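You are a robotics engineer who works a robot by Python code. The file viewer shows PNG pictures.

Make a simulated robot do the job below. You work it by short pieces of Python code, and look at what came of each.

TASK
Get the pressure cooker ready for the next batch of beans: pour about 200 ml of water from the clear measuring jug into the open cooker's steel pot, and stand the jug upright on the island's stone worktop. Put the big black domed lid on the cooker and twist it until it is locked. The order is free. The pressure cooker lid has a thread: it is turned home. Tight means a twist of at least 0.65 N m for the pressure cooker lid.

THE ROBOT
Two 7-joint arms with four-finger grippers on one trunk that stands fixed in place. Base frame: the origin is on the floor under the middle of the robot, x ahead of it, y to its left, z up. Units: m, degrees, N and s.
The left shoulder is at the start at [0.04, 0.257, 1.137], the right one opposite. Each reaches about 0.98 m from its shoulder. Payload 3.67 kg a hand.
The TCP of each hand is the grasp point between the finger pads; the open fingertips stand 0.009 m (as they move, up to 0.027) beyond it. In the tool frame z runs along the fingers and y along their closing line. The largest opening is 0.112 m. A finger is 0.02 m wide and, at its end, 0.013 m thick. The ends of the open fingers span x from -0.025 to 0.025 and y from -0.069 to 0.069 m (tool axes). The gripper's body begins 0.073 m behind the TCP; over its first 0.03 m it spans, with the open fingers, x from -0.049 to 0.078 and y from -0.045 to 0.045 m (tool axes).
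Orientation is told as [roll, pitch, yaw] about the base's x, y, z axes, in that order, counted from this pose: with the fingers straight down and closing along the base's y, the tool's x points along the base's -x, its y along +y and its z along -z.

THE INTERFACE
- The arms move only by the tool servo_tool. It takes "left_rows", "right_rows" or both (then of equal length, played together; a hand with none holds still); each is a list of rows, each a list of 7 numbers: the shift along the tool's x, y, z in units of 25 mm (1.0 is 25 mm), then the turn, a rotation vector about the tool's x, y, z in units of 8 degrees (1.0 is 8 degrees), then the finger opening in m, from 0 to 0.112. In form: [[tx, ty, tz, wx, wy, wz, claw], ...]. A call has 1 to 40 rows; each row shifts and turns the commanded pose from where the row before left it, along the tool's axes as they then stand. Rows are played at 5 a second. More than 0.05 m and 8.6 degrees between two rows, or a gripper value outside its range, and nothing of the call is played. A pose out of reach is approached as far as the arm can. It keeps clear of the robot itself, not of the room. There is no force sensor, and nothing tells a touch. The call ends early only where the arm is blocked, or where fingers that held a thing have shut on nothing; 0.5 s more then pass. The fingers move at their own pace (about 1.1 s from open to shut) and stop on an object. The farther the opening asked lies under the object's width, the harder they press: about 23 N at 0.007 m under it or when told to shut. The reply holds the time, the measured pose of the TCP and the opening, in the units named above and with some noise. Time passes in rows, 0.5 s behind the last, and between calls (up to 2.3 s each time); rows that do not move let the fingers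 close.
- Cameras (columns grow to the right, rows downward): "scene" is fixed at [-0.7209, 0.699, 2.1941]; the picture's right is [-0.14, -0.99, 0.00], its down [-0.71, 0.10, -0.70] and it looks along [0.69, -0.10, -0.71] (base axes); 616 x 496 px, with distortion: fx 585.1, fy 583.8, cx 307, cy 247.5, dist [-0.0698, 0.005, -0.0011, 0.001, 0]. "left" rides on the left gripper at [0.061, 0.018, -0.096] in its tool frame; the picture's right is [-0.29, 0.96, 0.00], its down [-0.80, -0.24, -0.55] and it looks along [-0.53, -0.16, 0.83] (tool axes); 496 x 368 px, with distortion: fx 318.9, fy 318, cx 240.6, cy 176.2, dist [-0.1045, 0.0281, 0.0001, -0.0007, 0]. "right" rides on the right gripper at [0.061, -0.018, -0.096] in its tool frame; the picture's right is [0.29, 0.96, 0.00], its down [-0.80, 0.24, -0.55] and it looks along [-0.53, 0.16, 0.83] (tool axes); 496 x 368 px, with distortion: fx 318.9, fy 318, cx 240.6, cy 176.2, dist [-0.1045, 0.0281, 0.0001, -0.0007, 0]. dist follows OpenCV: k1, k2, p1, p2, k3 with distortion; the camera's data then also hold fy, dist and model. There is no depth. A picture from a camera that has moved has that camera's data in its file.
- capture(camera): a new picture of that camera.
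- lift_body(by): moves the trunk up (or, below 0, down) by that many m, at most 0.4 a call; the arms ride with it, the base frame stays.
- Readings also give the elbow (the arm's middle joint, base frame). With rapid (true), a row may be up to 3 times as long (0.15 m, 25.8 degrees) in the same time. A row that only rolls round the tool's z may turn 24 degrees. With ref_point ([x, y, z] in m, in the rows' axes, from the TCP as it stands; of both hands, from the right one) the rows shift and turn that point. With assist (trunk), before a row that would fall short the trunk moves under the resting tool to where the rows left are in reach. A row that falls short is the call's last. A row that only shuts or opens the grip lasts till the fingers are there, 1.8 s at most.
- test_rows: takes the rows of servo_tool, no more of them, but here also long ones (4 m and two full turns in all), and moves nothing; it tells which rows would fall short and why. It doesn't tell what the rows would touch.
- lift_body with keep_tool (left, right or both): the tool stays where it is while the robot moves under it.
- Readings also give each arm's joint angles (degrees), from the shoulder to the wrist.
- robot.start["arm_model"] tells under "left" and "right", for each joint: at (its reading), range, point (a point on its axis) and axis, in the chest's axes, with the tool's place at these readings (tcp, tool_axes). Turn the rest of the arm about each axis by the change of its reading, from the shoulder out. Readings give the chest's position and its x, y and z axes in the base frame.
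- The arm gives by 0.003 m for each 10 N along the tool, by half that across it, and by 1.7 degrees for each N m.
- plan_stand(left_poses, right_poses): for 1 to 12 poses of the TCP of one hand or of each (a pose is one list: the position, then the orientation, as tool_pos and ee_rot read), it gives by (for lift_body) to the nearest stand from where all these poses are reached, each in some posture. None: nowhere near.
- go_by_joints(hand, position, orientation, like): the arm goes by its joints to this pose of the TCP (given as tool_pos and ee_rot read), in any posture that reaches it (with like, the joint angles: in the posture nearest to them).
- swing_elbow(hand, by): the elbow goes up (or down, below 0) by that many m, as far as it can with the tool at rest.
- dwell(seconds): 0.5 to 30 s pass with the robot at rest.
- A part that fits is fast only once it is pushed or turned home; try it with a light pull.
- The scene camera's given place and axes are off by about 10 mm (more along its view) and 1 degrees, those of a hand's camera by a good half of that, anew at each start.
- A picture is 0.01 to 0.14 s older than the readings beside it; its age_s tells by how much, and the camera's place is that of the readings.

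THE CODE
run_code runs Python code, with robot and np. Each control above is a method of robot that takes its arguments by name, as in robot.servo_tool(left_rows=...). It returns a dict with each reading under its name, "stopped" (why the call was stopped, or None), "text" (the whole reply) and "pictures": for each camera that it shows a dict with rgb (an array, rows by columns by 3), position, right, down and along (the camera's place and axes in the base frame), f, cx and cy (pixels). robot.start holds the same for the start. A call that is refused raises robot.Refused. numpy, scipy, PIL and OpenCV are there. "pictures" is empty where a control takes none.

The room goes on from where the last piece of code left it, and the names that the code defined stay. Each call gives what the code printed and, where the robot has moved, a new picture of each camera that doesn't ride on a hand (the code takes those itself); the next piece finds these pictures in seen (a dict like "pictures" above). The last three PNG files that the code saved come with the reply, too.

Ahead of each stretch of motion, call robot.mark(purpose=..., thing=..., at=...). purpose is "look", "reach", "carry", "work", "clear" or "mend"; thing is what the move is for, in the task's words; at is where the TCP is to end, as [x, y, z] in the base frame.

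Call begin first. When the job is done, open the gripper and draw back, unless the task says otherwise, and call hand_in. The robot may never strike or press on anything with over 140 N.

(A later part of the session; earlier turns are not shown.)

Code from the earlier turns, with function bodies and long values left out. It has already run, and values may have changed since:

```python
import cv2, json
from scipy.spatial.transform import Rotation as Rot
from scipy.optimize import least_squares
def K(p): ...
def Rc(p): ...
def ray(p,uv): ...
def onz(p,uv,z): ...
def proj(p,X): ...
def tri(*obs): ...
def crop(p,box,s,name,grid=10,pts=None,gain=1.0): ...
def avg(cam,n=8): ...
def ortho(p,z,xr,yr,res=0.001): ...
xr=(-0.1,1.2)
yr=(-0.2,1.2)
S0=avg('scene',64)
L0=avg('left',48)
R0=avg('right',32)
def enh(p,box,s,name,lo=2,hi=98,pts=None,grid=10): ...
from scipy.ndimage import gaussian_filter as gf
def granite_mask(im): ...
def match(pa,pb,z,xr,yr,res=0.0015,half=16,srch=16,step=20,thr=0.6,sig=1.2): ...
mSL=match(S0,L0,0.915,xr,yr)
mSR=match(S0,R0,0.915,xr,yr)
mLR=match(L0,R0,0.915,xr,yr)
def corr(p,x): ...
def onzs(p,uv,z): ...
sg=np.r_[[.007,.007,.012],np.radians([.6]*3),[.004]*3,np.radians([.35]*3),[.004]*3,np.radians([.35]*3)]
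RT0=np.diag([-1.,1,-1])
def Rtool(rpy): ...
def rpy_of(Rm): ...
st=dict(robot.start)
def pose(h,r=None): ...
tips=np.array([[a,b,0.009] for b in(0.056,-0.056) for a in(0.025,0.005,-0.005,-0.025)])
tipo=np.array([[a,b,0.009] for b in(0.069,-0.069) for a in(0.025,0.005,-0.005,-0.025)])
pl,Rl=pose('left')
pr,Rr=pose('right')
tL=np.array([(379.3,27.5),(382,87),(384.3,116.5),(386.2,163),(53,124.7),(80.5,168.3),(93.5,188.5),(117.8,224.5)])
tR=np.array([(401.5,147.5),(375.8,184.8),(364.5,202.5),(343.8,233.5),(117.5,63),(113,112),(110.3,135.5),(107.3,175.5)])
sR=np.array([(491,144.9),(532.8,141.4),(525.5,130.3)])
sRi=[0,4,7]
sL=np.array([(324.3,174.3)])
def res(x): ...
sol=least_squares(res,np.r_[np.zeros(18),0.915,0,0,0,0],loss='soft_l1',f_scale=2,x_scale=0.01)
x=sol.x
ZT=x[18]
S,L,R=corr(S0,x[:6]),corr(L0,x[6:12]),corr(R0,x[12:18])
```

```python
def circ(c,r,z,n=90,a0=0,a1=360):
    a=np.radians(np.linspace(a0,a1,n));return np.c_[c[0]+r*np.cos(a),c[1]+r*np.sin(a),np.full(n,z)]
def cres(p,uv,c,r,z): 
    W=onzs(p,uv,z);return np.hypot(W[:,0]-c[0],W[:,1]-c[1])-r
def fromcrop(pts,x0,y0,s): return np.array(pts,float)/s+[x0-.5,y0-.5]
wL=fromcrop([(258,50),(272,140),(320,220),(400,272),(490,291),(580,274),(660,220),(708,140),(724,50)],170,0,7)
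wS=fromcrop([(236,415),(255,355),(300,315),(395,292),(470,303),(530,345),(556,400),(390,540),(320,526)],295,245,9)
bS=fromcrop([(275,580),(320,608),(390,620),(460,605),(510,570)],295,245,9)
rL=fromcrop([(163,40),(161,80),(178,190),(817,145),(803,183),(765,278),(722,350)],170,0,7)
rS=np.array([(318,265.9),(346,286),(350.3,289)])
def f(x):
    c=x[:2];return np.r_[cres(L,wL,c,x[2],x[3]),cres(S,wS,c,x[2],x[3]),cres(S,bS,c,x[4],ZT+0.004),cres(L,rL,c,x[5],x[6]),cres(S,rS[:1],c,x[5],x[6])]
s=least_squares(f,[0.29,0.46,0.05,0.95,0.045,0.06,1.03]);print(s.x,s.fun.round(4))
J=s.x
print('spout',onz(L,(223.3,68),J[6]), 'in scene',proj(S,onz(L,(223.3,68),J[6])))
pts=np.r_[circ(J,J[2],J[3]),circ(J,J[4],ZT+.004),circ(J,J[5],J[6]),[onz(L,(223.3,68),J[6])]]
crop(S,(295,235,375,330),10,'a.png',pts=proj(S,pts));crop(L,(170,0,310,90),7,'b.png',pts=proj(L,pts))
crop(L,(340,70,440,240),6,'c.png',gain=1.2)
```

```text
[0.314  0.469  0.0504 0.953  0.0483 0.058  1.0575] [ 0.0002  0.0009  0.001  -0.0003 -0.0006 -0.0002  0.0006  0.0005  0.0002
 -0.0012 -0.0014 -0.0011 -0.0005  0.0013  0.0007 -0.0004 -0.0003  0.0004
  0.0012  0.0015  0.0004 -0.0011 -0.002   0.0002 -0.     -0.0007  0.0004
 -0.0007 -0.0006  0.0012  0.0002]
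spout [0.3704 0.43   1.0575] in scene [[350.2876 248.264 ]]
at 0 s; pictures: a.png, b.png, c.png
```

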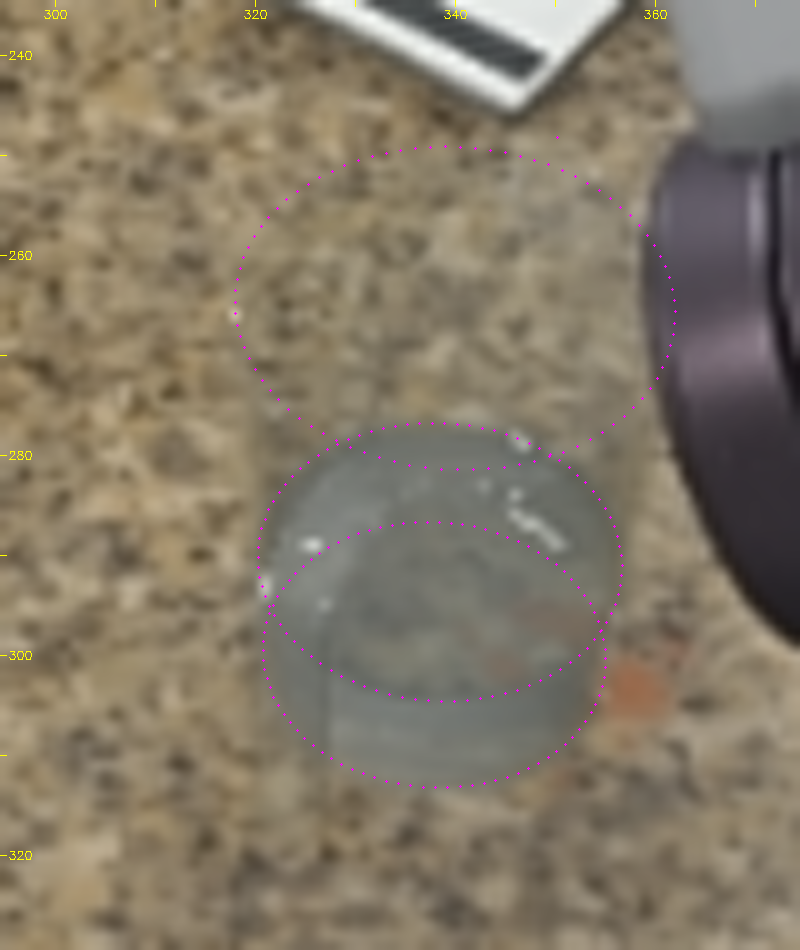

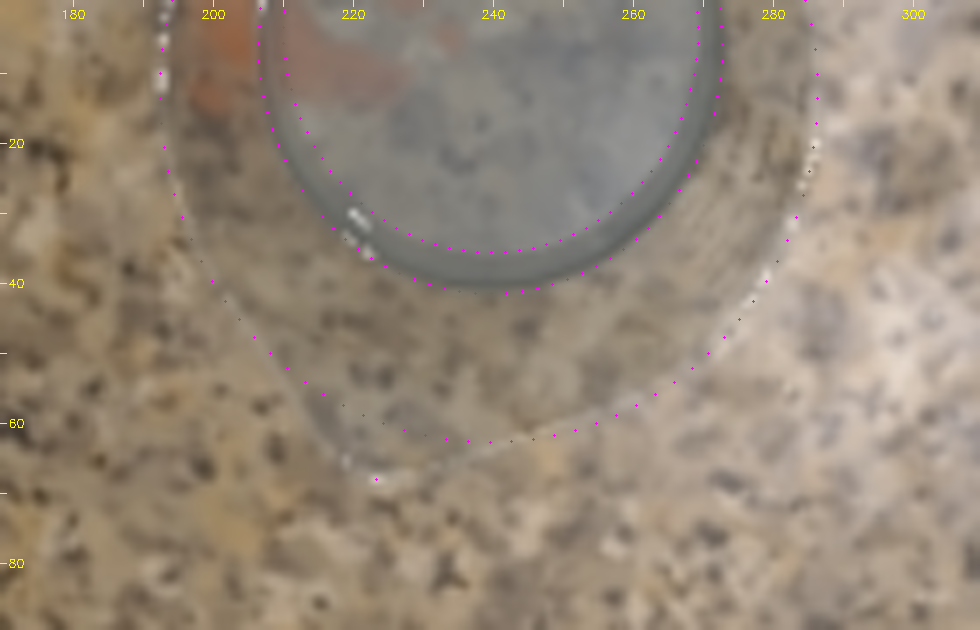

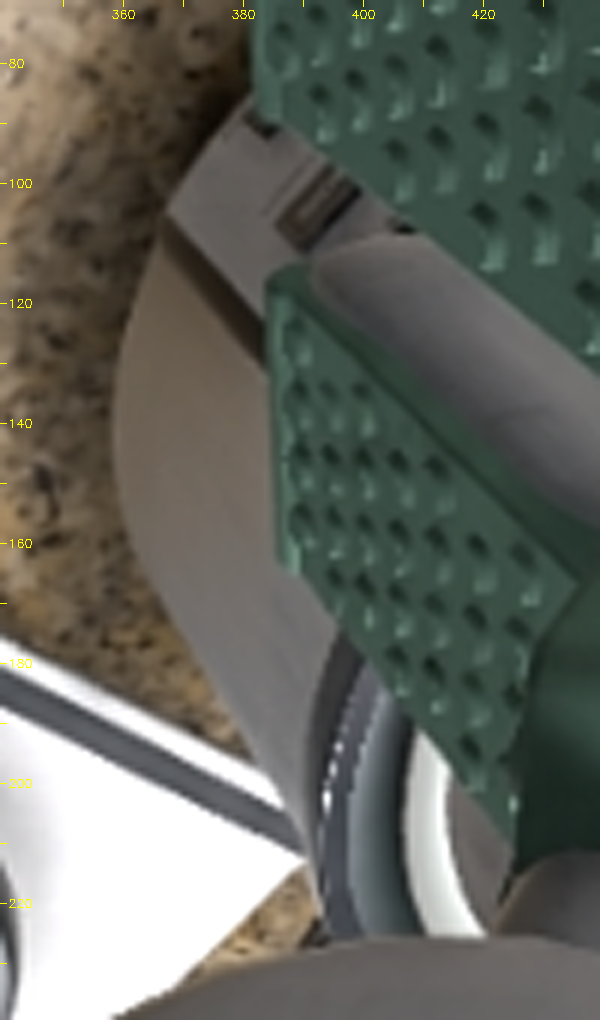

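```python
inS=fromcrop([(177,370),(190,325),(230,270),(300,223),(370,204),(440,200),(520,207),(590,235),(645,282),(666,340),(655,395),(620,440),(185,415),(225,468),(285,497)],150,125,6)
inL=fromcrop([(447,790),(446,820),(452,860),(468,905),(485,930)],340,70,6)
outS=fromcrop([(146,365),(160,310),(200,255),(155,410),(200,468),(270,508),(380,523),(480,514),(570,484),(650,425),(692,340),(675,270),(620,213),(540,175)],150,125,6)
outL=fromcrop([(415,735),(405,780),(403,820),(410,870),(435,930)],340,70,6)
botS=fromcrop([(195,715),(230,765),(300,808),(400,828),(500,818)],150,125,6)
botL=fromcrop([(150,255),(128,320),(114,400),(117,470)],340,70,6)
def f(x):
    c=x[:2];return np.r_[cres(S,inS,c,x[2],x[3]),cres(L,inL,c,x[2],x[3]),cres(S,outS,c,x[4],x[3]),cres(L,outL,c,x[4],x[3]),cres(S,botS,c,x[5],x[6]),cres(L,botL,c,x[5],x[6])]
s=least_squares(f,[0.62,0.77,0.11,1.15,0.125,0.14,0.93]);print(s.x,s.fun.round(4));CK=s.x
# lid
lbL=fromcrop([(480,82),(350,97),(230,150),(130,250),(620,103),(720,155),(790,240)],205,165,6)
ltL=fromcrop([(480,186),(350,204),(220,275),(125,380),(103,470),(150,590),(300,678),(450,690),(600,650),(750,550),(815,430),(780,310),(650,212)],205,165,6)
def f(x):
    c=x[:2];return np.r_[cres(L,lbL,c,x[2],ZT+0.003),cres(L,ltL,c,x[3],x[4])]
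s=least_squares(f,[0.8,0.42,0.14,0.14,0.96]);print(s.x,s.fun.round(4));LD=s.x
crop(R,(285,185,435,320),6,'a.png',gain=1.6)
crop(S,(270,135,380,225),8,'b.png',gain=1.6,pts=proj(S,np.r_[circ(LD,LD[2],ZT+.003),circ(LD,LD[3],LD[4])]))
crop(S,(155,140,285,230),8,'c.png',gain=1.6,pts=proj(S,np.r_[circ(CK,CK[2],CK[3]),circ(CK,CK[4],CK[3]),circ(CK,LD[2],CK[3])]))
```

```text
[0.6081 0.7648 0.1164 1.1382 0.1298 0.1437 0.9545] [-0.0014 -0.0032 -0.0022  0.0005 -0.0013 -0.0043 -0.0037 -0.0047 -0.003
 -0.0002  0.0033  0.0051  0.0004  0.0038  0.0039  0.002   0.002   0.0016
  0.0011  0.0003 -0.0002  0.0014  0.0047 -0.0012 -0.0016 -0.0003 -0.0027
 -0.0025 -0.0021 -0.0026 -0.0012  0.0002  0.0041  0.0104 -0.001  -0.0007
 -0.0008 -0.0014 -0.0025 -0.0013  0.0011  0.002   0.0007 -0.0028  0.0008
  0.0002 -0.     -0.0006]
[0.8123 0.4234 0.148  0.1373 0.9597] [ 0.      0.0003 -0.001  -0.0032  0.0011  0.0015  0.0012 -0.      0.0005
 -0.0031 -0.0013  0.0007  0.0037  0.0043  0.0008 -0.0055 -0.0039  0.0016
  0.001   0.0013]
at 0 s; pictures: a.png, b.png, c.png
```

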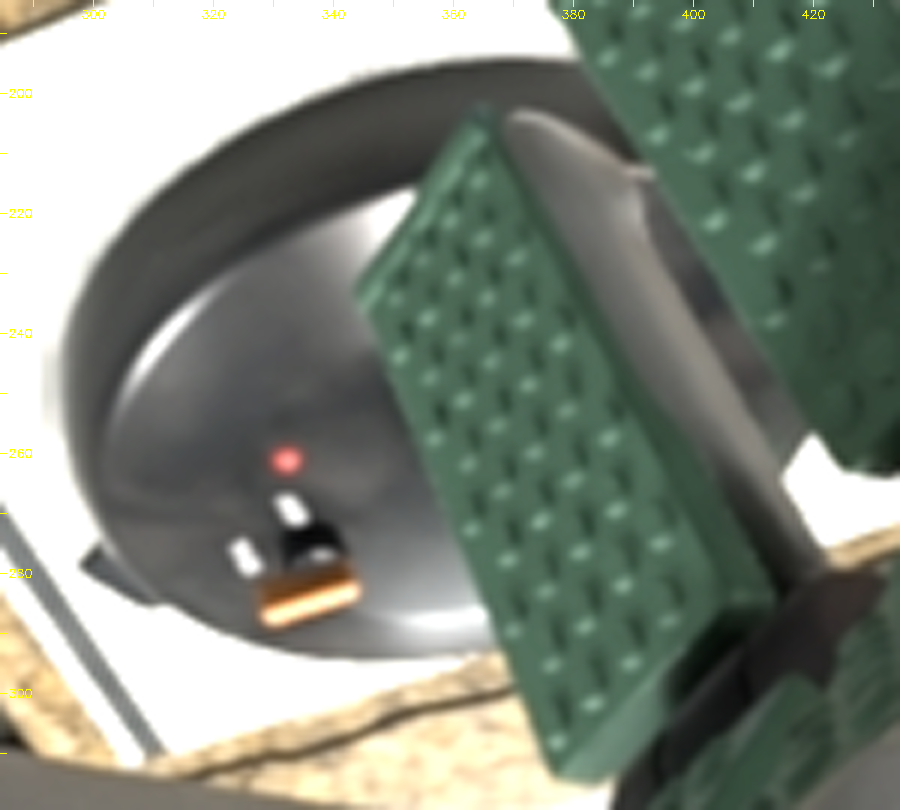

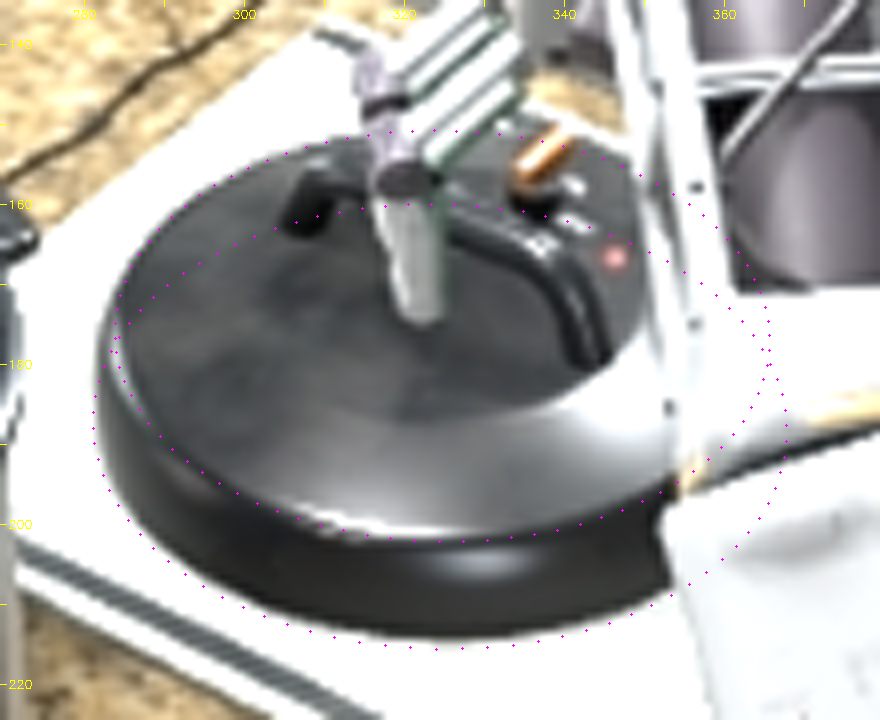

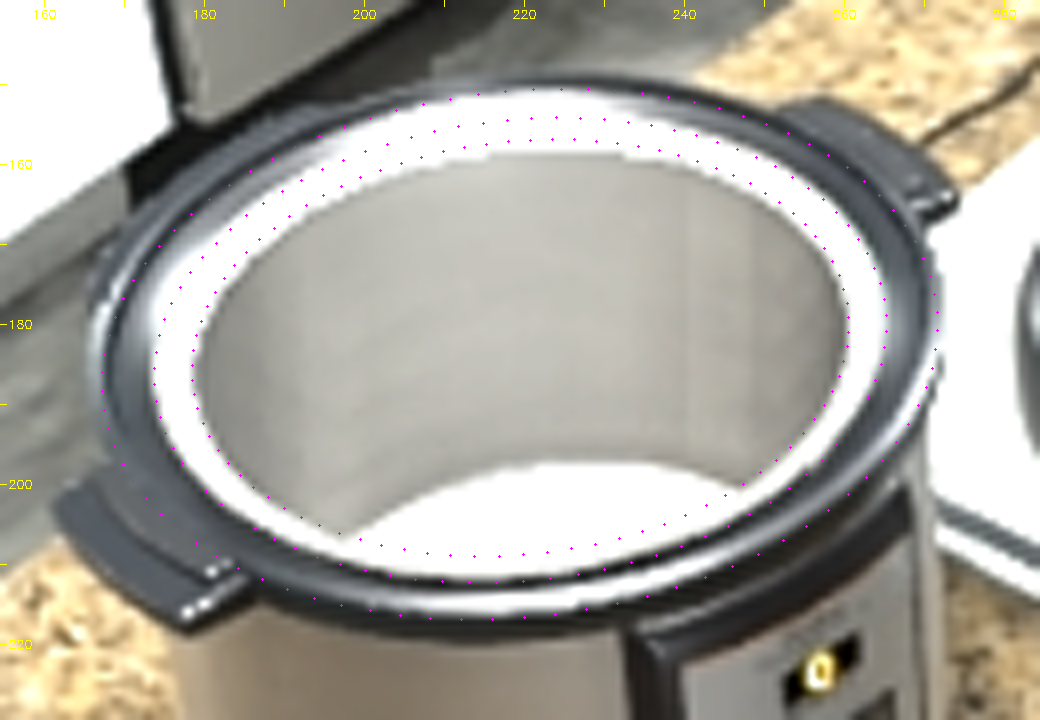

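```python
from scipy.spatial.transform import Slerp
AM=robot.start['arm_model']['left']
A_at=np.array(AM['at']);A_rng=np.array(AM['range']);A_pt=np.array(AM['point']);A_ax=np.array(AM['axis']);A_ax/=np.linalg.norm(A_ax,axis=1)[:,None]
CH0=np.array(st['chest position']);CHR=np.array(st['chest axes']).T
def fk(q,h=0):
    Rm=np.eye(3);t=np.zeros(3);pts=[]
    Rs=Rot.from_rotvec(A_ax*np.radians(np.array(q)-A_at)[:,None]).as_matrix()
    for i in range(7):
        pts.append(Rm@A_pt[i]+t);t=t+Rm@(A_pt[i]-Rs[i]@A_pt[i]);Rm=Rm@Rs[i]
    o=CH0+[0,0,h]
    return CHR@(Rm@AM['tcp']+t)+o,CHR@Rm@np.array(AM['tool_axes']).T,np.array(pts)@CHR.T+o
def ik(p,Rm,q0,h=0,w=0.002):
    q0=np.clip(q0,A_rng[:,0]+.01,A_rng[:,1]-.01)
    def f(q):
        a,b,_=fk(q,h);return np.r_[(a-p)*1000,np.degrees(Rot.from_matrix(b@Rm.T).as_rotvec())*3,w*(q-q0)]
    s=least_squares(f,q0,bounds=(A_rng[:,0],A_rng[:,1]),max_nfev=60);return s.x,np.linalg.norm(s.fun[:6])
def Rhead(yaw,down):  # fingers head along yaw, 'down' deg under level, camera under/behind
    return Rtool([0,-(90-down),yaw])
def rows_from(poses,p0,R0_,claws):
    rows=[];p,Rm=p0,R0_
    if np.isscalar(claws): claws=[claws]*len(poses)
    for (p2,R2),c in zip(poses,claws):
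        rows.append([float(v) for v in np.r_[Rm.T@(p2-p)/0.025,np.degrees(Rot.from_matrix(Rm.T@R2).as_rotvec())/8,c]]);p,Rm=p2,R2
    return rows
def ease(n,a=0.25):
    t=(np.arange(n)+.5)/n;v=np.minimum(1,np.minimum(t,1-t)/a);s=np.cumsum(v);return s/s[-1]
def line(p0,Ra,p1,Rb,n,via=None,a=0.25):
    sl=Slerp([0,1],Rot.from_matrix([Ra,Rb]));out=[]
    for s in ease(n,a):
        s=min(s,1.0)
        p=p0+(p1-p0)*s if via is None else (1-s)**2*p0+2*s*(1-s)*np.array(via)+s*s*p1
        out.append((p,sl(s).as_matrix()))
    return out
def simq(poses,q0,h=0,every=1):
    q=np.array(q0,float)
    for i,(p,Rm) in enumerate(poses):
        q,e=ik(p,Rm,q,h)
        if i%every==0 or i==len(poses)-1: print(i,p.round(3),q.round(0),round(e,1),'elbow',fk(q,h)[2][3].round(2),'wrist',fk(q,h)[2][5].round(2))
    return q
print(fk(st['left_joint angles'])[0],pl)
JY=-34.7;uJ=np.array([np.cos(np.radians(JY)),np.sin(np.radians(JY)),0]);nJ=np.array([-uJ[1],uJ[0],0]);cJ=np.array([J[0],J[1],ZT])
def inplane(p,uv,off=0):
    o,d=ray(p,uv);X=o+d*((cJ+off*nJ-o)@nJ)/(d@nJ);return np.array([(X-cJ)@uJ,X[2]])
for uv in [(325.7,288.8),(324.2,294),(324.2,305),(323.8,315)]: print(uv,inplane(S,uv))
Rg=Rhead(JY,20);pg=cJ-uJ*0.088;pg[2]=1.0
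ppre=pg-Rg[:,2]*0.09
path=line(pl,Rl,ppre,Rg,16,via=[0.17,0.57,1.25])
q=simq(path+line(ppre,Rg,pg,Rg,3),st['left_joint angles'],every=2)
print(robot.test_rows(left_rows=rows_from(path+line(ppre,Rg,pg,Rg,4),pl,Rl,0.06)))
```

```text
[0.3119 0.4605 1.3978] [0.3166 0.4636 1.3951]
(325.7, 288.8) [-0.0888  1.054 ]
(324.2, 294) [-0.0973  1.0424]
(324.2, 305) [-0.0949  0.9948]
(323.8, 315) [-0.0954  0.9526]
0 [0.314 0.466 1.392] [  22.  146.    2.   88.  146. -115.    0.] 0.0 elbow [-0.04  0.45  1.42] wrist [0.31 0.47 1.61]
2 [0.29  0.483 1.367] [  32.  141.   -3.   95.  144. -111.   -1.] 0.0 elbow [-0.08  0.48  1.38] wrist [0.27 0.49 1.59]
4 [0.253 0.51  1.318] [  54.  136.  -17.  106.  140. -104.   -6.] 0.0 elbow [-0.14  0.51  1.31] wrist [0.19 0.53 1.53]
6 [0.22  0.533 1.261] [ 76. 139. -37. 115. 139. -97. -16.] 0.0 elbow [-0.2   0.5   1.23] wrist [0.12 0.58 1.45]
8 [0.196 0.551 1.201] [ 92. 146. -54. 121. 138. -91. -30.] 0.0 elbow [-0.24  0.47  1.15] wrist [0.07 0.62 1.37]
10 [0.18  0.562 1.136] [ 125.  147.  -73.  123.  127. -100.  -33.] 0.0 elbow [-0.19  0.47  0.98] wrist [0.03 0.65 1.27]
12 [0.173 0.567 1.071] [ 149.  147.  -85.  118.  120. -115.  -37.] 31.2 elbow [-0.1   0.47  0.9 ] wrist [0.03 0.7  1.2 ]
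14 [0.172 0.567 1.035] [ 146.  147.  -90.  112.  123. -115.  -48.] 54.1 elbow [-0.12  0.47  0.91] wrist [0.05 0.73 1.16]
16 [0.192 0.553 1.022] [ 82. 147. -95. 113. 164. -78. -94.] 43.3 elbow [-0.24  0.47  1.17] wrist [0.07 0.72 1.09]
18 [0.242 0.519 1.   ] [ 80. 147. -98. 123. 164. -63. -95.] 26.4 elbow [-0.23  0.47  1.18] wrist [0.1  0.67 1.07]
{'stopped': None, 'text': 'left hand would fall short: row 12, 13, 14, 15, 16, 17, 18, 19, 20 (row 12: joint 2, 6 at its end (1 is at the shoulder); short by 0.011 m and 2.0 degrees; another posture of the arm reaches the last pose; with assist the robot looks for a place from which the rows are in reach)', 'left hand would fall short': 'row 12, 13, 14, 15, 16, 17, 18, 19, 20 (row 12: joint 2, 6 at its end (1 is at the shoulder); short by 0.011 m and 2.0 degrees; another posture of the arm reaches the last pose; with assist the robot looks for a place from which the rows are in reach)', 'pictures': {}}
at 0 s; pictures: scene
```

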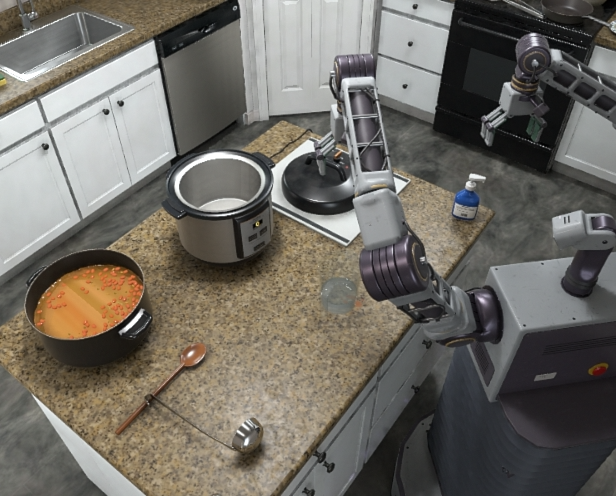

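```python
rng=np.random.default_rng(0)
def jac(q,h=0):
    Rm=np.eye(3);t=np.zeros(3);pts=[];ax=[]
    Rs=Rot.from_rotvec(A_ax*np.radians(np.array(q)-A_at)[:,None]).as_matrix()
    for i in range(7):
        pts.append(Rm@A_pt[i]+t);ax.append(Rm@A_ax[i]);t=t+Rm@(A_pt[i]-Rs[i]@A_pt[i]);Rm=Rm@Rs[i]
    o=CH0+[0,0,h];p=CHR@(Rm@AM['tcp']+t)+o;pts=np.array(pts)@CHR.T+o;ax=np.array(ax)@CHR.T
    return p,CHR@Rm@np.array(AM['tool_axes']).T,np.r_[np.cross(ax,p-pts).T,0.2*ax.T],pts
def margin(q): return np.minimum(q-A_rng[:,0],A_rng[:,1]-q).min()
def ik2(p,Rm,q,h=0,it=30,ns=0.0):
    q=np.array(q,float)
    for k in range(it):
        a,b,Jm,_=jac(q,h);e=np.r_[p-a,0.2*Rot.from_matrix(Rm@b.T).as_rotvec()]
        if np.linalg.norm(e)<1e-5 and k>3: break
        Ji=Jm.T@np.linalg.inv(Jm@Jm.T+1e-5*np.eye(6));dq=np.degrees(Ji@e)
        if ns and k<3:
            g=np.exp(-(q-A_rng[:,0])/20)-np.exp(-(A_rng[:,1]-q)/20);dq+=(np.eye(7)-Ji@Jm)@g*ns
        dq*=min(1,20/abs(dq).max());q=np.clip(q+dq,A_rng[:,0],A_rng[:,1])
    return q,np.linalg.norm(e)*1000
def sols(p,Rm,h,n=120):
    out={}
    for _ in range(n):
        q,e=ik2(p,Rm,rng.uniform(A_rng[:,0],A_rng[:,1]),h,it=40)
        if e<0.5:
            key=(q[1]>90,q[5]>0,q[4]>0)
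            if key not in out or margin(q)>margin(out[key]): out[key]=q
    for q in out.values(): print('  ',q.round(0),round(margin(q)),'elbow',fk(q,h)[2][3].round(2))
    return list(out.values())
for h in (0,0.12,0.24):
    for dn in (20,35):
        print('grasp',h,dn);sols(pg,Rhead(JY,dn),h,60)
for yaw in (-10,20):
    u=np.array([np.cos(np.radians(yaw)),np.sin(np.radians(yaw)),0])
    print('pour',yaw);sols(np.array([0.6,0.757,1.35])-0.11*u,Rhead(yaw,95),0.24,60)
print('lid');sols(np.array([0.805,0.425,1.03]),Rhead(42,60),0.1,60)
print('lid on');sols(np.array([0.608,0.765,1.28]),Rhead(42,60),0.24,60)
```

```text
grasp 0 20
   [ 146.   25.   99.  128. -109. -106. -172.] 0 elbow [0.22 0.43 1.39]
   [-41.  16.  80. 128. -61.  90. 124.] 16 elbow [-0.17  0.38  0.88]
   [-40.  16.  80. 128. 118. -91. -56.] 16 elbow [-0.17  0.38  0.88]
   [134.  23. 100. 128.  76. 115.   5.] 0 elbow [0.27 0.42 1.35]
grasp 0 35
   [124.  12.  96. 131.  80. 114.   9.] 1 elbow [0.32 0.36 1.32]
   [-18.  19.  81. 131. -80. 115. 137.] 0 elbow [-0.06  0.4   0.83]
   [-47.  23.  83. 131. 113. -91. -50.] 13 elbow [-0.19  0.42  0.92]
   [ 122.   11.   96.  131. -100. -115. -172.] 0 elbow [0.33 0.36 1.32]
grasp 0.12 20
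   [-50.  12.  66. 122. 118. -80. -76.] 16 elbow [-0.21  0.36  1.03]
   [-12.  -1.  80. 122. -87. 115. 113.] 0 elbow [-0.03  0.28  0.91]
   [141.  42. 111. 122.  74.  95.  -1.] 20 elbow [0.2  0.52 1.44]
   [ 12. 131. -91. 122.  48.  67.  15.] 16 elbow [-0.    0.54  1.46]
   [  32.  132. -100.  122. -145.  -59. -155.] 15 elbow [-0.08  0.54  1.43]
   [  70.  141. -114.  122.   -0.   51.   55.] 6 elbow [-0.2   0.5   1.33]
grasp 0.12 35
   [125.  26. 112. 128.  84.  97.   1.] 16 elbow [0.29 0.44 1.42]
   [  14.  139.  -87.  128. -139.  -51. -155.] 8 elbow [-0.02  0.51  1.5 ]
   [  53.  142. -101.  128.   -2.   41.   60.] 5 elbow [-0.17  0.5   1.4 ]
   [-42.  12.  70. 128.  99. -92. -64.] 16 elbow [-0.18  0.36  1.  ]
   [-51.  15.  69. 128. -75.  83. 114.] 15 elbow [-0.21  0.38  1.04]
   [ 12. 139. -86. 128.  43.  52.  23.] 8 elbow [-0.01  0.51  1.5 ]
grasp 0.24 20
   [-33.   2.  63. 110. 100. -93. -86.] 22 elbow [-0.14  0.29  1.07]
   [  31.  113. -108.  110.   43.   60.   11.] 34 elbow [-0.02  0.59  1.46]
   [  85.  132. -135.  110.   -2.   49.   45.] 12 elbow [-0.18  0.53  1.37]
   [  95.  139. -136.  110.  163.  -50. -124.] 1 elbow [-0.21  0.5   1.33]
   [ -9.  -7.  79. 110. -99. 115.  94.] 0 elbow [-0.01  0.25  1.03]
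   [118.  55. 132. 110.  80.  92.  -7.] 15 elbow [0.21 0.56 1.44]
   [  55.  117. -123.  110. -150.  -54. -159.] 13 elbow [-0.08  0.58  1.44]
grasp 0.24 35
   [ -19.   -4.   71.  118. -104.  107.   99.] 8 elbow [-0.07  0.26  1.04]
   [  51.  124. -114.  118. -163.  -37. -146.] 1 elbow [-0.1   0.57  1.47]
   [ 15. 119. -92. 118.  46.  46.  12.] 26 elbow [0.   0.58 1.52]
   [  71.  130. -123.  118.   -9.   36.   55.] 17 elbow [-0.16  0.54  1.43]
   [ 101.  147. -130.  118.  128.  -49.  -93.] 0 elbow [-0.23  0.47  1.3 ]
   [-45.   9.  58. 118.  95. -82. -79.] 21 elbow [-0.19  0.34  1.12]
   [126.  47. 126. 118.  83.  79.  -5.] 21 elbow [0.23 0.53 1.49]
pour -10
   [112.  23.  90.  41.  64. 100. 103.] 15 elbow [0.33 0.42 1.5 ]
   [ 131.   65. -127.   41.   97. -107.  -39.] 8 elbow [0.18 0.56 1.48]
   [-36. 125.  13.  41. 125. -97. -42.] 18 elbow [0.19 0.54 1.53]
   [ 120.   67. -104.   41.  -96.  111.  141.] 4 elbow [0.19 0.57 1.45]
   [ 101.   25.   68.   41.  -89. -110.  -79.] 5 elbow [0.34 0.43 1.45]
   [-49. 115.  53.  41. -83. 107. 141.] 8 elbow [0.18 0.56 1.48]
pour 20
   [-28. 120.  18.  55. 119. -99.  -1.] 16 elbow [0.16 0.55 1.53]
   [ 122.   14.  105.   55. -132.  -94.  -46.] 21 elbow [0.33 0.37 1.55]
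   [138.  23. 132.  55.  15.  86. 148.] 15 elbow [0.26 0.41 1.6 ]
lid
   [ 106.  -18.  125.   58.   53.   45. -165.] 5 elbow [0.37 0.17 1.31]
   [ 58.   5.   7.  58. -19. -90.  29.] 25 elbow [0.35 0.29 1.08]
   [  95.   38. -103.   58. -109.   71. -113.] 44 elbow [0.34 0.45 1.26]
   [ 82.  38. -77.  58.  54. -79.  62.] 36 elbow [0.33 0.45 1.2 ]
lid on
   [101.   5.  90.  68.  96.  68. 146.] 26 elbow [0.38 0.32 1.44]
   [  84.   77.  -68.   68. -113.   79. -148.] 24 elbow [0.15 0.59 1.38]
   [ 114.   77. -107.   68.   76.  -73.   34.] 40 elbow [0.14 0.59 1.41]
   [ 84.   8.  69.  68. -61. -82. -29.] 31 elbow [0.38 0.33 1.36]
   [ -29.  117.   12.   68.  -77.   57. -146.] 26 elbow [0.15 0.57 1.51]
   [-42. 107.  41.  68.  86. -67.  35.] 24 elbow [0.14 0.59 1.45]
at 0 s; pictures: none, as the robot has not moved
```

```python
def uvec(y): return np.array([np.cos(np.radians(y)),np.sin(np.radians(y)),0])
def Rjug(yaw,tilt): return Rot.from_euler('yz',[tilt,yaw],degrees=True).as_matrix()  # jug x to spout, z up
def follow(poses,q,h,show=False):
    worst=(999,None);qs=[]
    for i,(p,Rm) in enumerate(poses):
        q,e=ik2(p,Rm,q,h,ns=4);qs.append(q);m=margin(q)-e
        if m<worst[0]: worst=(round(m,1),i)
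    return q,worst
q1=np.array(st['left_joint angles'],float)
for h in np.linspace(0,0.24,12): q1,e=ik2(pl,Rl,q1,h,ns=2)
print(q1.round(0))
for dn in (35,45,60,75,90):
  for py in (-48,-35,-15,5):
    g=np.array([-0.087,0,0.118]);lip=np.array([0.068,0,0.148])
    Rg=Rhead(JY,dn);pg=cJ+Rjug(JY,0)@g;ppre=pg-Rg[:,2]*0.09
    qa,w1=follow(line(pl,Rl,ppre,Rg,14)+line(ppre,Rg,pg,Rg,4),q1,0.24)
    lp=np.array([0.608,0.765,1.21])-0.025*uvec(py)-0.02*uvec(42)
    pu=lp+[0,0,0.12]+Rjug(py,0)@(g-lip)
    qb,w2=follow(line(pg,Rg,pu,Rhead(py,dn),14,via=pg+[0,0,0.33]),qa,0.24)
    qc,w3=follow([(lp+[0,0,0.12*(1-t/75)]+Rjug(py,t)@(g-lip),Rhead(py,dn+t)) for t in np.linspace(0,75,12)],qb,0.24)
    print(dn,py,qa.round(0),w1,qb.round(0),w2,qc.round(0),w3)
```

```text
[ 41. 127. -19. 122. 128. -97.  15.]
35 -48 [  83.  139. -123.  120.  148.  -41. -105.] (np.float64(-51.8), 8) [ 105.   68.  -18.    7.   54. -114. -105.] (np.float64(-88.2), 13) [  94.   46.  -16.   22.   -8. -113.  -98.] (np.float64(-102.5), 3)
35 -35 [  83.  139. -123.  120.  148.  -41. -105.] (np.float64(-51.8), 8) [ 89.  80. -69.  21. 126. -99. -87.] (np.float64(0.5), 3) [ 110.   52.  -93.   20.   61. -112.  -75.] (np.float64(-37.2), 11)
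35 -15 [  83.  139. -123.  120.  148.  -41. -105.] (np.float64(-51.8), 8) [ 80. 113. -78.  78. 140. -60. -61.] (np.float64(-20.0), 4) [ 109.   43.  -94.    4.   63. -114.  -62.] (np.float64(-19.7), 9)
35 5 [  83.  139. -123.  120.  148.  -41. -105.] (np.float64(-51.8), 8) [ 64. 128. -72. 106. 129. -31. -30.] (np.float64(-55.6), 5) [ -58.  134.   21.   20.  127. -114.  -34.] (np.float64(0.9), 11)
45 -48 [  73.  136. -116.  125.  141.  -34.  -93.] (np.float64(-40.3), 9) [ 102.   67.  -19.    9.   50. -113. -104.] (np.float64(-69.9), 13) [  94.   44.  -18.   20.  -16. -111.  -98.] (np.float64(-105.0), 1)
45 -35 [  73.  136. -116.  125.  141.  -34.  -93.] (np.float64(-40.3), 9) [  83.   79.  -50.   26.  105. -101.  -83.] (np.float64(1.6), 3) [ 107.   40.  -78.    2.   36. -109.  -84.] (np.float64(-13.8), 11)
45 -15 [  73.  136. -116.  125.  141.  -34.  -93.] (np.float64(-40.3), 9) [ 70. 111. -68.  76. 132. -65. -55.] (np.float64(-13.4), 4) [ 113.   50. -115.   22.   78. -115.  -54.] (np.float64(-24.3), 8)
45 5 [  73.  136. -116.  125.  141.  -34.  -93.] (np.float64(-40.3), 9) [ 64. 124. -67. 103. 118. -45. -20.] (np.float64(-39.0), 5) [ 121.   47. -147.   25.  113. -114.  -32.] (np.float64(-44.7), 11)
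60 -48 [  71.  135. -108.  130.  111.  -37.  -61.] (np.float64(-9.7), 11) [  96.   65.   -9.   19.   28. -115. -108.] (np.float64(-78.7), 13) [104.  36. -24.   2. -30. -99. -93.] (np.float64(-78.7), 0)
60 -35 [  71.  135. -108.  130.  111.  -37.  -61.] (np.float64(-9.7), 11) [  83.   76.  -40.   30.   82. -105.  -80.] (np.float64(4.0), 3) [  98.   48.  -70.   22.   20. -115.  -81.] (np.float64(-73.6), 9)
60 -15 [  71.  135. -108.  130.  111.  -37.  -61.] (np.float64(-9.7), 11) [ 63. 105. -56.  73. 116. -78. -45.] (np.float64(2.1), 4) [ 105.   37. -146.    5.   99. -115.  -66.] (np.float64(-41.0), 11)
60 5 [  71.  135. -108.  130.  111.  -37.  -61.] (np.float64(-9.7), 11) [ 59. 117. -57.  96. 111. -64. -13.] (np.float64(-0.4), 4) [ 109.   39. -146.   10.  111. -115.  -43.] (np.float64(-76.3), 11)
75 -48 [  65.  129. -100.  133.   92.  -45.  -36.] (np.float64(5.4), 9) [  88.   63.  -12.   26.   26. -115. -104.] (np.float64(-47.0), 13) [  93.   36.  -29.    8.  -34. -103.  -94.] (np.float64(-46.2), 0)
75 -35 [  65.  129. -100.  133.   92.  -45.  -36.] (np.float64(5.4), 9) [  83.   72.  -35.   32.   62. -109.  -79.] (np.float64(5.2), 12) [  92.   46.  -63.   23.    1. -115.  -86.] (np.float64(-55.1), 8)
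75 -15 [  65.  129. -100.  133.   92.  -45.  -36.] (np.float64(5.4), 9) [ 57.  97. -42.  68.  98. -94. -41.] (np.float64(7.6), 2) [ 102.   34. -147.    6.   92. -115.  -69.] (np.float64(-74.1), 11)
75 5 [  65.  129. -100.  133.   92.  -45.  -36.] (np.float64(5.4), 9) [ 56. 107. -47.  88. 102. -85. -10.] (np.float64(6.9), 3) [ 113.   40. -147.   25.  108. -114.  -40.] (np.float64(-140.7), 11)
90 -48 [ 50. 122. -85. 134.  84. -55. -20.] (np.float64(5.9), 10) [ 109.   54.  -21.    2.    4. -102. -106.] (np.float64(-32.8), 13) [  86.   36.  -33.   13.  -41. -104.  -94.] (np.float64(-31.4), 0)
90 -35 [ 50. 122. -85. 134.  84. -55. -20.] (np.float64(5.9), 10) [  84.   67.  -34.   34.   44. -113.  -80.] (np.float64(-7.5), 11) [  90.   36.  -55.    8.  -22. -111.  -89.] (np.float64(-32.6), 11)
90 -15 [ 50. 122. -85. 134.  84. -55. -20.] (np.float64(5.9), 10) [  52.   81.  -20.   62.   68. -115.  -43.] (np.float64(-1.9), 13) [ 105.   38. -147.   22.   80. -115.  -66.] (np.float64(-78.8), 11)
90 5 [ 50. 122. -85. 134.  84. -55. -20.] (np.float64(5.9), 10) [  36.   96.  -21.   78.   92. -105.  -10.] (np.float64(7.3), 2) [ 110.   37. -147.   27.  104. -114.  -45.] (np.float64(-183.9), 11)
at 0 s; pictures: none, as the robot has not moved
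```

```python
p_,R_,J_,pts_=jac(np.zeros(7));print(pts_.round(3),(J_[3:]/0.2).T.round(2),p_,R_.round(2))
AX0=(J_[3:]/0.2).T;SH=pts_[1];L1=np.linalg.norm(pts_[3]-pts_[1]);L2=np.linalg.norm(pts_[5]-pts_[3]);L3=np.linalg.norm(p_-pts_[5]);RZ=R_;print(L1,L2,L3)
def task(dn,py,flip=False,rg=0.093,zg=0.10):
    g=np.array([-rg,0,zg]);lip=np.array([0.068,0,0.148]);F=np.diag([-1.,-1,1]) if flip else np.eye(3)
    Rg=Rhead(JY,dn)@F;pg=cJ+Rjug(JY,0)@g;ppre=pg-Rg[:,2]*0.08
    lp=np.array([0.608,0.765,1.21])-0.025*uvec(py)-0.01*uvec(42)
    pu=lp+[0,0,0.12]+Rjug(py,0)@(g-lip)
    return [(ppre,Rg)]+line(ppre,Rg,pg,Rg,3)+line(pg,Rg,pu,Rhead(py,dn)@F,12,via=pg+[0,0,0.33])+[(lp+[0,0,0.12*(1-(t/76)**2)]+Rjug(py,t)@(g-lip),Rhead(py,dn+t)@F) for t in np.linspace(0,76,10)]
import io,contextlib
for dn in (5,15,25):
    with contextlib.redirect_stdout(io.StringIO()): ss=sols(*task(dn,0)[0],0.24,50)
    for py in (0,20,42,70):
        T=task(dn,py)
        for q in ss:
            qe,w=follow(T,q,0.24)
            if w[0]>5: print(dn,py,q.round(0),qe.round(0),w)
```

```text
[[0.039 0.181 1.137]
 [0.039 0.256 1.137]
 [0.039 0.256 1.032]
 [0.072 0.256 0.785]
 [0.039 0.256 0.658]
 [0.039 0.256 0.386]
 [0.039 0.256 0.331]] [[ 0. -1. -0.]
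 [ 1.  0. -0.]
 [ 0. -0.  1.]
 [ 0. -1. -0.]
 [ 0. -0.  1.]
 [ 0. -1. -0.]
 [ 0. -0.  1.]] [0.0393 0.2563 0.1644] [[-1. -0. -0.]
 [-0.  1.  0.]
 [ 0.  0. -1.]]
0.352982383366271 0.4009294132250115 0.22150545634251204
5 0 [-45.  10.  61.  95. -52.  93.  80.] [-47. 101.  68.  61. -90. 102. 160.] (np.float64(9.4), 23)
5 0 [-40.   8.  65.  95. 124. -96. -97.] [ -43.  101.   62.   61.   91. -102.  -20.] (np.float64(13.3), 25)
5 0 [154.  77. 104.  95.  59.  99.  -0.] [120.  15.  96.  61.  67.  90. 105.] (np.float64(11.1), 8)
5 20 [-40.   8.  65.  95. 124. -96. -97.] [ -33.  100.   51.   71.   91. -101.    8.] (np.float64(9.1), 10)
5 20 [154.  77. 104.  95.  59.  99.  -0.] [125.   7. 102.  71.  59.  82. 126.] (np.float64(9.1), 10)
15 0 [-37.   6.  71. 102. 112. -99. -90.] [ -44.  110.   55.   51.   95. -106.  -23.] (np.float64(8.6), 25)
15 0 [113.  60. 126. 102.  76. 108.  -7.] [116.  18.  94.  51.  62.  97. 110.] (np.float64(8.8), 0)
15 20 [-37.   6.  71. 102. 112. -99. -90.] [ -37.  109.   47.   59.   99. -105.    3.] (np.float64(7.9), 10)
15 20 [113.  60. 126. 102.  76. 108.  -7.] [121.  12. 101.  59.  55.  92. 131.] (np.float64(7.9), 10)
at 0 s; pictures: none, as the robot has not moved
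```

```python
def show(r):
    global st
    st=dict(r);print('stopped:',r['stopped'],'| t',r['clock'],r['left_tool_pos'],r['left_ee_rot'],'open',r['left_opening'],'q',r['left_joint angles'],'elbow',r['left_elbow'],'chest',r.get('chest position'))
robot.mark(purpose='reach',thing='clear measuring jug',at=[0.238,0.522,1.005])
r=robot.lift_body(by=0.245,keep_tool='both');show(r);print(r['text'])
H=r['chest position'][2]-CH0[2]
pl1,Rl1=pose('left')
for dn in (8,15):
    T=task(dn,0)
    for via in ([0.17,0.57,1.25],[0.25,0.65,1.2],None):
        path=line(pl1,Rl1,*T[0],10,via=via)+T[1:]
        print(dn,via,robot.test_rows(left_rows=rows_from(path,pl1,Rl1,0.06))['text'])
```

```text
stopped: None | t 4.3 [0.3162, 0.4628, 1.3933] [-0.2, 0.2, -0.1] open 0.1119 q [37.0, 137.2, -20.2, 123.5, 134.2, -89.3, 9.5] elbow [-0.0849, 0.5031, 1.5959] chest [0.0048, 0.0018, 1.3792]
clock: 4.3
left_tool_pos: [0.3162, 0.4628, 1.3933]
left_ee_rot: [-0.2, 0.2, -0.1]
left_opening: 0.1119
left_joint angles: [37.0, 137.2, -20.2, 123.5, 134.2, -89.3, 9.5]
left_elbow: [-0.0849, 0.5031, 1.5959]
right_tool_pos: [0.4293, 0.0228, 1.3485]
right_ee_rot: [-0.1, 0.2, 0.0]
right_opening: 0.112
right_joint angles: [120.3, 23.6, -93.9, 104.7, -61.2, 91.2, -99.6]
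right_elbow: [0.3284, -0.3681, 1.5483]
trunk travel left (down, up): [-0.502, 0.012]
chest position: [0.0048, 0.0018, 1.3792]
chest axes: [[1.0, 0.0, -0.003], [0.0, 1.0, -0.0016], [0.003, 0.0016, 1.0]]
8 [0.17, 0.57, 1.25] left hand would fall short: row 5, 6, 7, 8, 9, 10, 11, 12, 13, 14, 15, 16, 17, 18, 19, 20, 21, 22 (row 5: joint 2 at its end (1 is at the shoulder); short by 0.05 m and 11.0 degrees; another posture of the arm reaches the last pose; with assist the robot looks for a place from which the rows are in reach)
8 [0.25, 0.65, 1.2] left hand would fall short: row 5, 6, 7, 8, 9, 10, 11, 12, 13, 14, 15, 16, 17, 18, 19, 20, 21 (row 5: joint 2 at its end (1 is at the shoulder); short by 0.022 m and 5.0 degrees; another posture of the arm reaches the last pose; with assist the robot looks for a place from which the rows are in reach)
8 None left hand would fall short: row 5, 6, 7, 8, 9, 10, 11, 12, 13, 14, 15, 16, 17, 18, 19, 20, 21, 22 (row 5: joint 2 at its end (1 is at the shoulder); short by 0.041 m and 9.0 degrees; another posture of the arm reaches the last pose; with assist the robot looks for a place from which the rows are in reach)
15 [0.17, 0.57, 1.25] left hand would fall short: row 5, 6, 7, 8, 9, 10, 11, 12, 13, 14, 15, 16, 17, 18, 19, 20, 21, 22 (row 5: joint 2 at its end (1 is at the shoulder); short by 0.041 m and 8.0 degrees; another posture of the arm reaches the last pose; with assist the robot looks for a place from which the rows are in reach)
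15 [0.25, 0.65, 1.2] left hand would fall short: row 5, 6, 7, 8, 9, 10, 11, 12, 13, 14, 15, 16, 17, 18, 19, 20 (row 5: joint 2 at its end (1 is at the shoulder); short by 0.01 m and 2.0 degrees; another posture of the arm reaches the last pose; with assist the robot looks for a place from which the rows are in reach)
15 None left hand would fall short: row 5, 6, 7, 8, 9, 10, 11, 12, 13, 14, 15, 16, 17, 18, 19, 20, 21, 22 (row 5: joint 2 at its end (1 is at the shoulder); short by 0.031 m and 6.0 degrees; another posture of the arm reaches the last pose; with assist the robot looks for a place from which the rows are in reach)
at 4 s; pictures: scene
```

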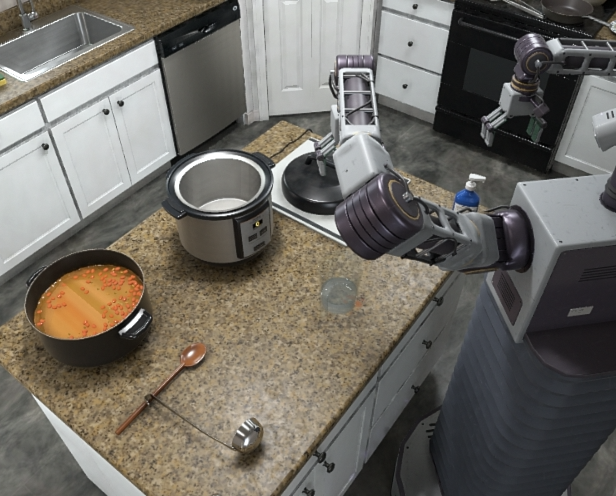

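```python
qc=np.array(st['left_joint angles'],float)
def aik(p,Rm,h,psi):
    W=CHR.T@(p-L3*Rm[:,2]-(SH+[0,0,h]));d=np.linalg.norm(W)
    e=np.array([0.033,0,-0.3515]);f=np.array([-0.033,0,-0.3995])
    c=(d*d-e@e-f@f)/(2*np.linalg.norm(e)*np.linalg.norm(f))
    if abs(c)>1: return None
    q4=np.arccos(c)+np.arctan2(.033,.3515)+np.arctan2(.033,.3995)
    Re=Rot.from_euler('y',-q4).as_matrix();w0=e+Re@f;a0=w0/d;b0=e-(e@a0)*a0;b0/=np.linalg.norm(b0);M0=np.c_[a0,b0,np.cross(a0,b0)]
    a=W/d;dn=np.array([0,0,-1.])+a[2]*a;dn/=np.linalg.norm(dn);lf=np.cross(a,dn)
    b=np.cos(np.radians(psi))[:,None]*dn+np.sin(np.radians(psi))[:,None]*lf
    Rs=np.stack([np.tile(a,(len(b),1)),b,np.cross(a,b)],2)@M0.T
    s=Rot.from_matrix(Rs).as_euler('YXZ',degrees=True)*[-1,1,1]
    w=Rot.from_matrix(np.transpose(Rs@Re,(0,2,1))@CHR.T@Rm@RT0.T).as_euler('ZYZ',degrees=True)*[1,-1,1]
    wr=lambda v:(v+180)%360-180
    s2=wr(s*[1,-1,1]+180);w2=wr(w*[1,-1,1]+[180,0,180])
    return np.array([np.c_[A,np.full(len(b),np.degrees(q4)),B] for A in(s,s2) for B in(w,w2)])
psi=np.arange(-60,300,6.)
def chart(T,h):
    for i,(p,Rm) in enumerate(T):
        Q=aik(p,Rm,h,psi)
        if Q is None: print(i,'far');continue
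        m=np.minimum(Q-A_rng[:,0],A_rng[:,1]-Q).min(2)
        ch=lambda a,b:''.join('.' if max(u,v)<0 else (str(int(min(9,u//5))) if u>=v else 'abcdefghij'[int(min(9,v//5))]) for u,v in zip(a,b))
        print('%2d'%i,ch(m[0],m[2]),'|',ch(m[1],m[3]))
for dn,py in ((5,0),(12,-10)):
    print(dn,py);chart(task(dn,py),H)
```

```text
5 0
 0 ..............001233432110........aabbaa.................... | ..............001233432110..aabaaaaabbceeed2210.............
 1 ..............012234432110.......aabbba..................... | ..............012234432110..abbaaaabbcdffed3210.............
 2 .............0123344432110.a.....aabba.........0............ | .............0123344432110.aaaaaaaabcdfgfe432100............
 3 ............01223454432110......aabbaa........00............ | ............01223454432110.aaaaaaabbceggffe21000............
 4 ............01223454332100......abbbaa........0............. | ............01223454332100.abaaabbbcdfhgff43210.............
 5 ............0123445432100.......abcbba...................... | ............0123445432100...abccccdefghgff43210.............
 6 ...........0123444432210.......abcccba...................... | ...........0123444432210....aabccddeeffffed3210.............
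 7 ..........0123444443210.......abbcccbbaa.................... | ..........0123444443210......aabbcccddddddd210..............
 8 .........01233333333210.......aaabbbbbbaaa0................. | .........01233333333210.......aaabbbbcccccb210..............
 9 ........01233333333321........aaaaabbbbbba1110.............. | ........01233333333321........aaaaabbbbbba1210..............
10 .......012344444444321......aaaaaaaaaaaaa01210.............. | .......012344444444321......aaaaaaaaaaaaa01210..............
11 ......0123444444444321..a...aabbbbbbaaaaa012210............. | ......0123444444444321..aaaaaabbbbbbaaaaa012210.............
12 ....001234566666665321aba...bcccccbbbbbaa1232110............ | ....001234566666665321abbbbbbcccccbbbbbaa1232110............
13 ...0122345677777765431bca..acddddcccccbbb12432210........... | ...0122345677777765431bccccddddddcccccbbb12432210...........
14 .00122345667888887643ccca..adeedddddcccbb2344322100......... | .00122345667777787643ccdddddeeedddddcccbb2344322100.........
15 001123345677888887653cdca..adeeeeddddcccb23443321100........ | 001123345677887887653cddddeeeeeeeddddcccb23443321100........
16 001123345677888887653cdca..adeeeeddddcccb23443321100........ | 001123345677887887653cddddeeeeeeeddddcccb23443321100........
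17 ..0011233456788887543ddddc...bdddcccbbba0123454322100....... | ..0011233456666666543ddddddddddddcccbbba0123454322100.......
18 ....0011233456788754ddeeeedb...bccbbaaa.01234554332110...... | ....0011233455444444ddeeeedddddcccbbaaa.01234554332110......
19 .......001233456775eeeeeeeedca...bbaa...012345654332110..... | .......0012334333333ddeeeeedddcccbbaa...012345654332110.....
20 .........0012234566fggffffeedca...aa....0112345654332110.... | .........00122332222ccdddeeeddccbbaa....0112345654332110....
21 ...........00122345gghhgggffedcb........01223456654332100... | ...........001222222cccccddeeddccbba....01223456654332100...
22 .............0012234ffghhggffedcb.......012344566554322100.. | .............00122211bccccdddeddcbbaa...012344566554322100..
23 ...............001223eefghhgffedcba....0122345566654432110.. | ...............001211bbbccccddeddcbba..0122345566654432110..
24 .................00122deeffggfeedcba.....123456766544322110. | .................00121bbccccdddedccbb0112234456766544322110.
25 ...................00122ddeefffeddcba.....013456655443321100 | ...................001222cccddddddccbaa112344566655443321100
12 -10
 0 ..............01123432210...a.....abcbaa........0........... | ..............01123432210...aabcccccddeggfee32100...........
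 1 ..............01234432210...a.....abcba.........0........... | ..............01234432210...aabcccccdefhgff432110...........
 2 .............012344432210..a.....abcbaa........00........... | .............012344432210..aabbbbccdefhhggf432210...........
 3 ............0122345432210..a.....acbba.........00........... | ............0122345432210..abbbbbccdeghhhgf322110...........
 4 ............0123345432110..a.....accba.........00........... | ............0123345432110..abbbcccdefghhhgf432210...........
 5 ............012345543210.........bccba...................... | ............012345543210....abccdeeffgggggf43210............
 6 ............01234543210.........abdcbba..................... | ............01234543210.....aabbccddeeeeeee43210............
 7 ...........012344443210........abbcccbbaa................... | ...........012344443210......aabbbccccccccc3210.............
 8 ..........0123444443210........aabbbbbbbbb00000............. | ..........0123444443210.......aaabbbbbbbbb12210.............
 9 .........0012344444321........aaaaaaaaaaaa11110............. | .........0012344444321.......aaaaaaaaaaaaa12210.............
10 .........0123455554321...a....aaaaaaaaaaa012210............. | .........0123455554321...aaaaaaaaaaaaaaaa012210.............
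11 ........01234566664321aaba...abbbbbbbaaaa013210............. | ........01234566664321aabbbbbbbbbbbbbaaaa013210.............
12 .......01234456776542cccba...abcccccbbbba1233210............ | .......01234456776542cccccccccccccccbbbba1233210............
13 .....0012334567887643dddba...acddddddcccb134332100.......... | .....0012334567887643ddddeeeeeeedddddcccb134332100..........
14 ....00122345567897654eedba...acdeeeedddcc2344322100......... | ....00122345567897654eeeeffffffeeeeedddcc2344322100.........
15 ...001123345667898654eedba...acdfeeeedddc23443321100........ | ...001123345667898654eeffffffffffeeeedddc23443321100........
16 ...001123345667898654eedba...acdfeeeedddc23443321100........ | ...001123345667898654eeffffffffffeeeedddc23443321100........
17 .....001123445677765efffdca....bcedddcccb234543321100....... | .....001123445677765efffffffffeeeedddcccb234543321100.......
18 .......001223445676ffffffecb....abcccbbba1234544321100...... | .......001223445666ffffffffffeeeddcccbbba1234544321100......
19 .........0012234556gggggggedba....acbbaa012345544321100..... | .........0012234556gggggggfffeeddcccbbaa012345544321100.....
20 ...........00122345fghhhhggedca....abaaa012345654432110..... | ...........00122345fffgggggffeeddccbbaaa012345654432110.....
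21 .............0012234efgghhggfdcb.....aa01223456554332110.... | .............0012234effffgggffeddccbbaa01223456554332110....
22 ...............001223eefgghggfecba.....112334566544332110... | ...............001223eefffgggfeeddcbbaa112334566544332110...
23 .................00122ddeffggffedba.....012455665543322110.. | .................00122ddefffgffeddccbb11233455665543322110..
24 ...................01122ddeefffeedca......12345555443321100. | ...................01122ddeefffeedccbb012334566555443321100.
25 ....................001112cddeeeeddcb......01245444333221100 | ....................001112cddeeeeddccbba01234555444333221100
at 4 s; pictures: none, as the robot has not moved
```

```python
DN=12
Rg=Rhead(JY,DN);pg=cJ+Rjug(JY,0)@np.array([-0.093,0,0.105]);ppre=pg-Rg[:,2]*0.09+[0,0,0.02]
print(ppre,rpy_of(Rg))
Q=aik(ppre,Rg,H,np.array([48.,56,64,72]))[0];print(Q.round(0))
for qt in Q[1:3]:
    for s in np.linspace(0,1,9):
        p,Rm,pts=fk(qc+(qt-qc)*s,H);print(p.round(2),round(np.linalg.norm(np.cross(p-pl1,ppre-pl1))/np.linalg.norm(ppre-pl1),2),Rm[:,2].round(2),'el',pts[3].round(2),'wr',pts[5].round(2))
chart([(pl1,Rl1)]+line(pl1,Rl1,ppre,Rg,10,via=[0.25,0.65,1.2]),H)
```

```text
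[0.1651 0.572  1.0519] [  0.  -78.  -34.7]
[[-39.   7.  71. 102. 117. -99. -89.]
 [-45.   9.  68. 102. 122. -94. -92.]
 [-51.  12.  64. 102. 128. -89. -96.]
 [-57.  15.  61. 102. 133. -84. -99.]]
[0.31 0.46 1.4 ] 0.01 [ 0. -0. -1.] el [-0.09  0.5   1.6 ] wr [0.31 0.46 1.62]
[0.37 0.4  1.37] 0.08 [-0.02 -0.15 -0.99] el [-0.01  0.56  1.55] wr [0.37 0.44 1.59]
[0.4  0.36 1.35] 0.14 [-0.03 -0.36 -0.93] el [0.04 0.6  1.48] wr [0.41 0.44 1.55]
[0.42 0.34 1.33] 0.17 [-0.03 -0.58 -0.81] el [0.07 0.61 1.39] wr [0.42 0.47 1.51]
[0.43 0.35 1.31] 0.18 [ 0.03 -0.78 -0.63] el [0.06 0.6  1.29] wr [0.42 0.52 1.45]
[0.42 0.39 1.27] 0.17 [ 0.16 -0.89 -0.42] el [0.02 0.56 1.2 ] wr [0.39 0.59 1.36]
[0.39 0.46 1.2 ] 0.15 [ 0.36 -0.9  -0.24] el [-0.04  0.5   1.14] wr [0.31 0.66 1.26]
[0.31 0.52 1.12] 0.1 [ 0.6  -0.78 -0.16] el [-0.12  0.43  1.12] wr [0.17 0.7  1.16]
[0.17 0.57 1.05] 0.0 [ 0.8  -0.56 -0.21] el [-0.2   0.34  1.13] wr [-0.01  0.7   1.1 ]
[0.31 0.46 1.4 ] 0.01 [ 0. -0. -1.] el [-0.09  0.5   1.6 ] wr [0.31 0.46 1.62]
[0.37 0.4  1.36] 0.08 [-0.03 -0.16 -0.99] el [-0.01  0.56  1.56] wr [0.37 0.44 1.58]
[0.4  0.35 1.33] 0.15 [-0.06 -0.38 -0.92] el [0.05 0.59 1.48] wr [0.41 0.44 1.54]
[0.42 0.33 1.31] 0.19 [-0.07 -0.61 -0.79] el [0.07 0.61 1.39] wr [0.43 0.46 1.49]
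[0.43 0.34 1.29] 0.2 [-0.02 -0.8  -0.6 ] el [0.06 0.6  1.29] wr [0.43 0.52 1.42]
[0.42 0.38 1.25] 0.19 [ 0.12 -0.91 -0.39] el [0.01 0.57 1.21] wr [0.4  0.58 1.33]
[0.39 0.44 1.19] 0.16 [ 0.34 -0.92 -0.21] el [-0.06  0.51  1.16] wr [0.31 0.65 1.23]
[0.3  0.51 1.11] 0.1 [ 0.59 -0.79 -0.14] el [-0.14  0.44  1.14] wr [0.17 0.69 1.15]
[0.17 0.57 1.05] 0.0 [ 0.8  -0.56 -0.21] el [-0.22  0.36  1.16] wr [-0.01  0.7   1.1 ]
 0 ........................abccdcba............................ | ........................abccbaa.............................
 1 .......................aabcddcba............................ | .......................aabbbaa..............................
 2 ......................abcdddcba.............00.............. | ......................abaa..................00..............
 3 ...................01ccccccbba.............0111111111110.... | ..........................aaba.............0111111111110....
 4 .................0121bbbbaaaa.............012222222210...... | .................0111bbbbaaaa.............012222222210......
 5 ...............0123310....................12333333210....... | ...............0123310....................12333333210.......
 6 ..............01234320.............aaaa...1232222210........ | ..............01234320..........aaaaaaa...1234443210........
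 7 ..............012343210...........abccccccb1000000.......... | ..............012343210.......aabbbbccccccc2343210..........
 8 ..............0123432210..........abcdcbba0................. | ..............0123432210.....aabbccddeeeeeee43210...........
 9 ..............0112343210..........abccbaa................... | ..............0112343210.....aabccdeefffgfee3210............
10 ...............012343210..........abcbba.................... | ...............012343210.....aabccddeefgffed3210............
at 4 s; pictures: none, as the robot has not moved
```

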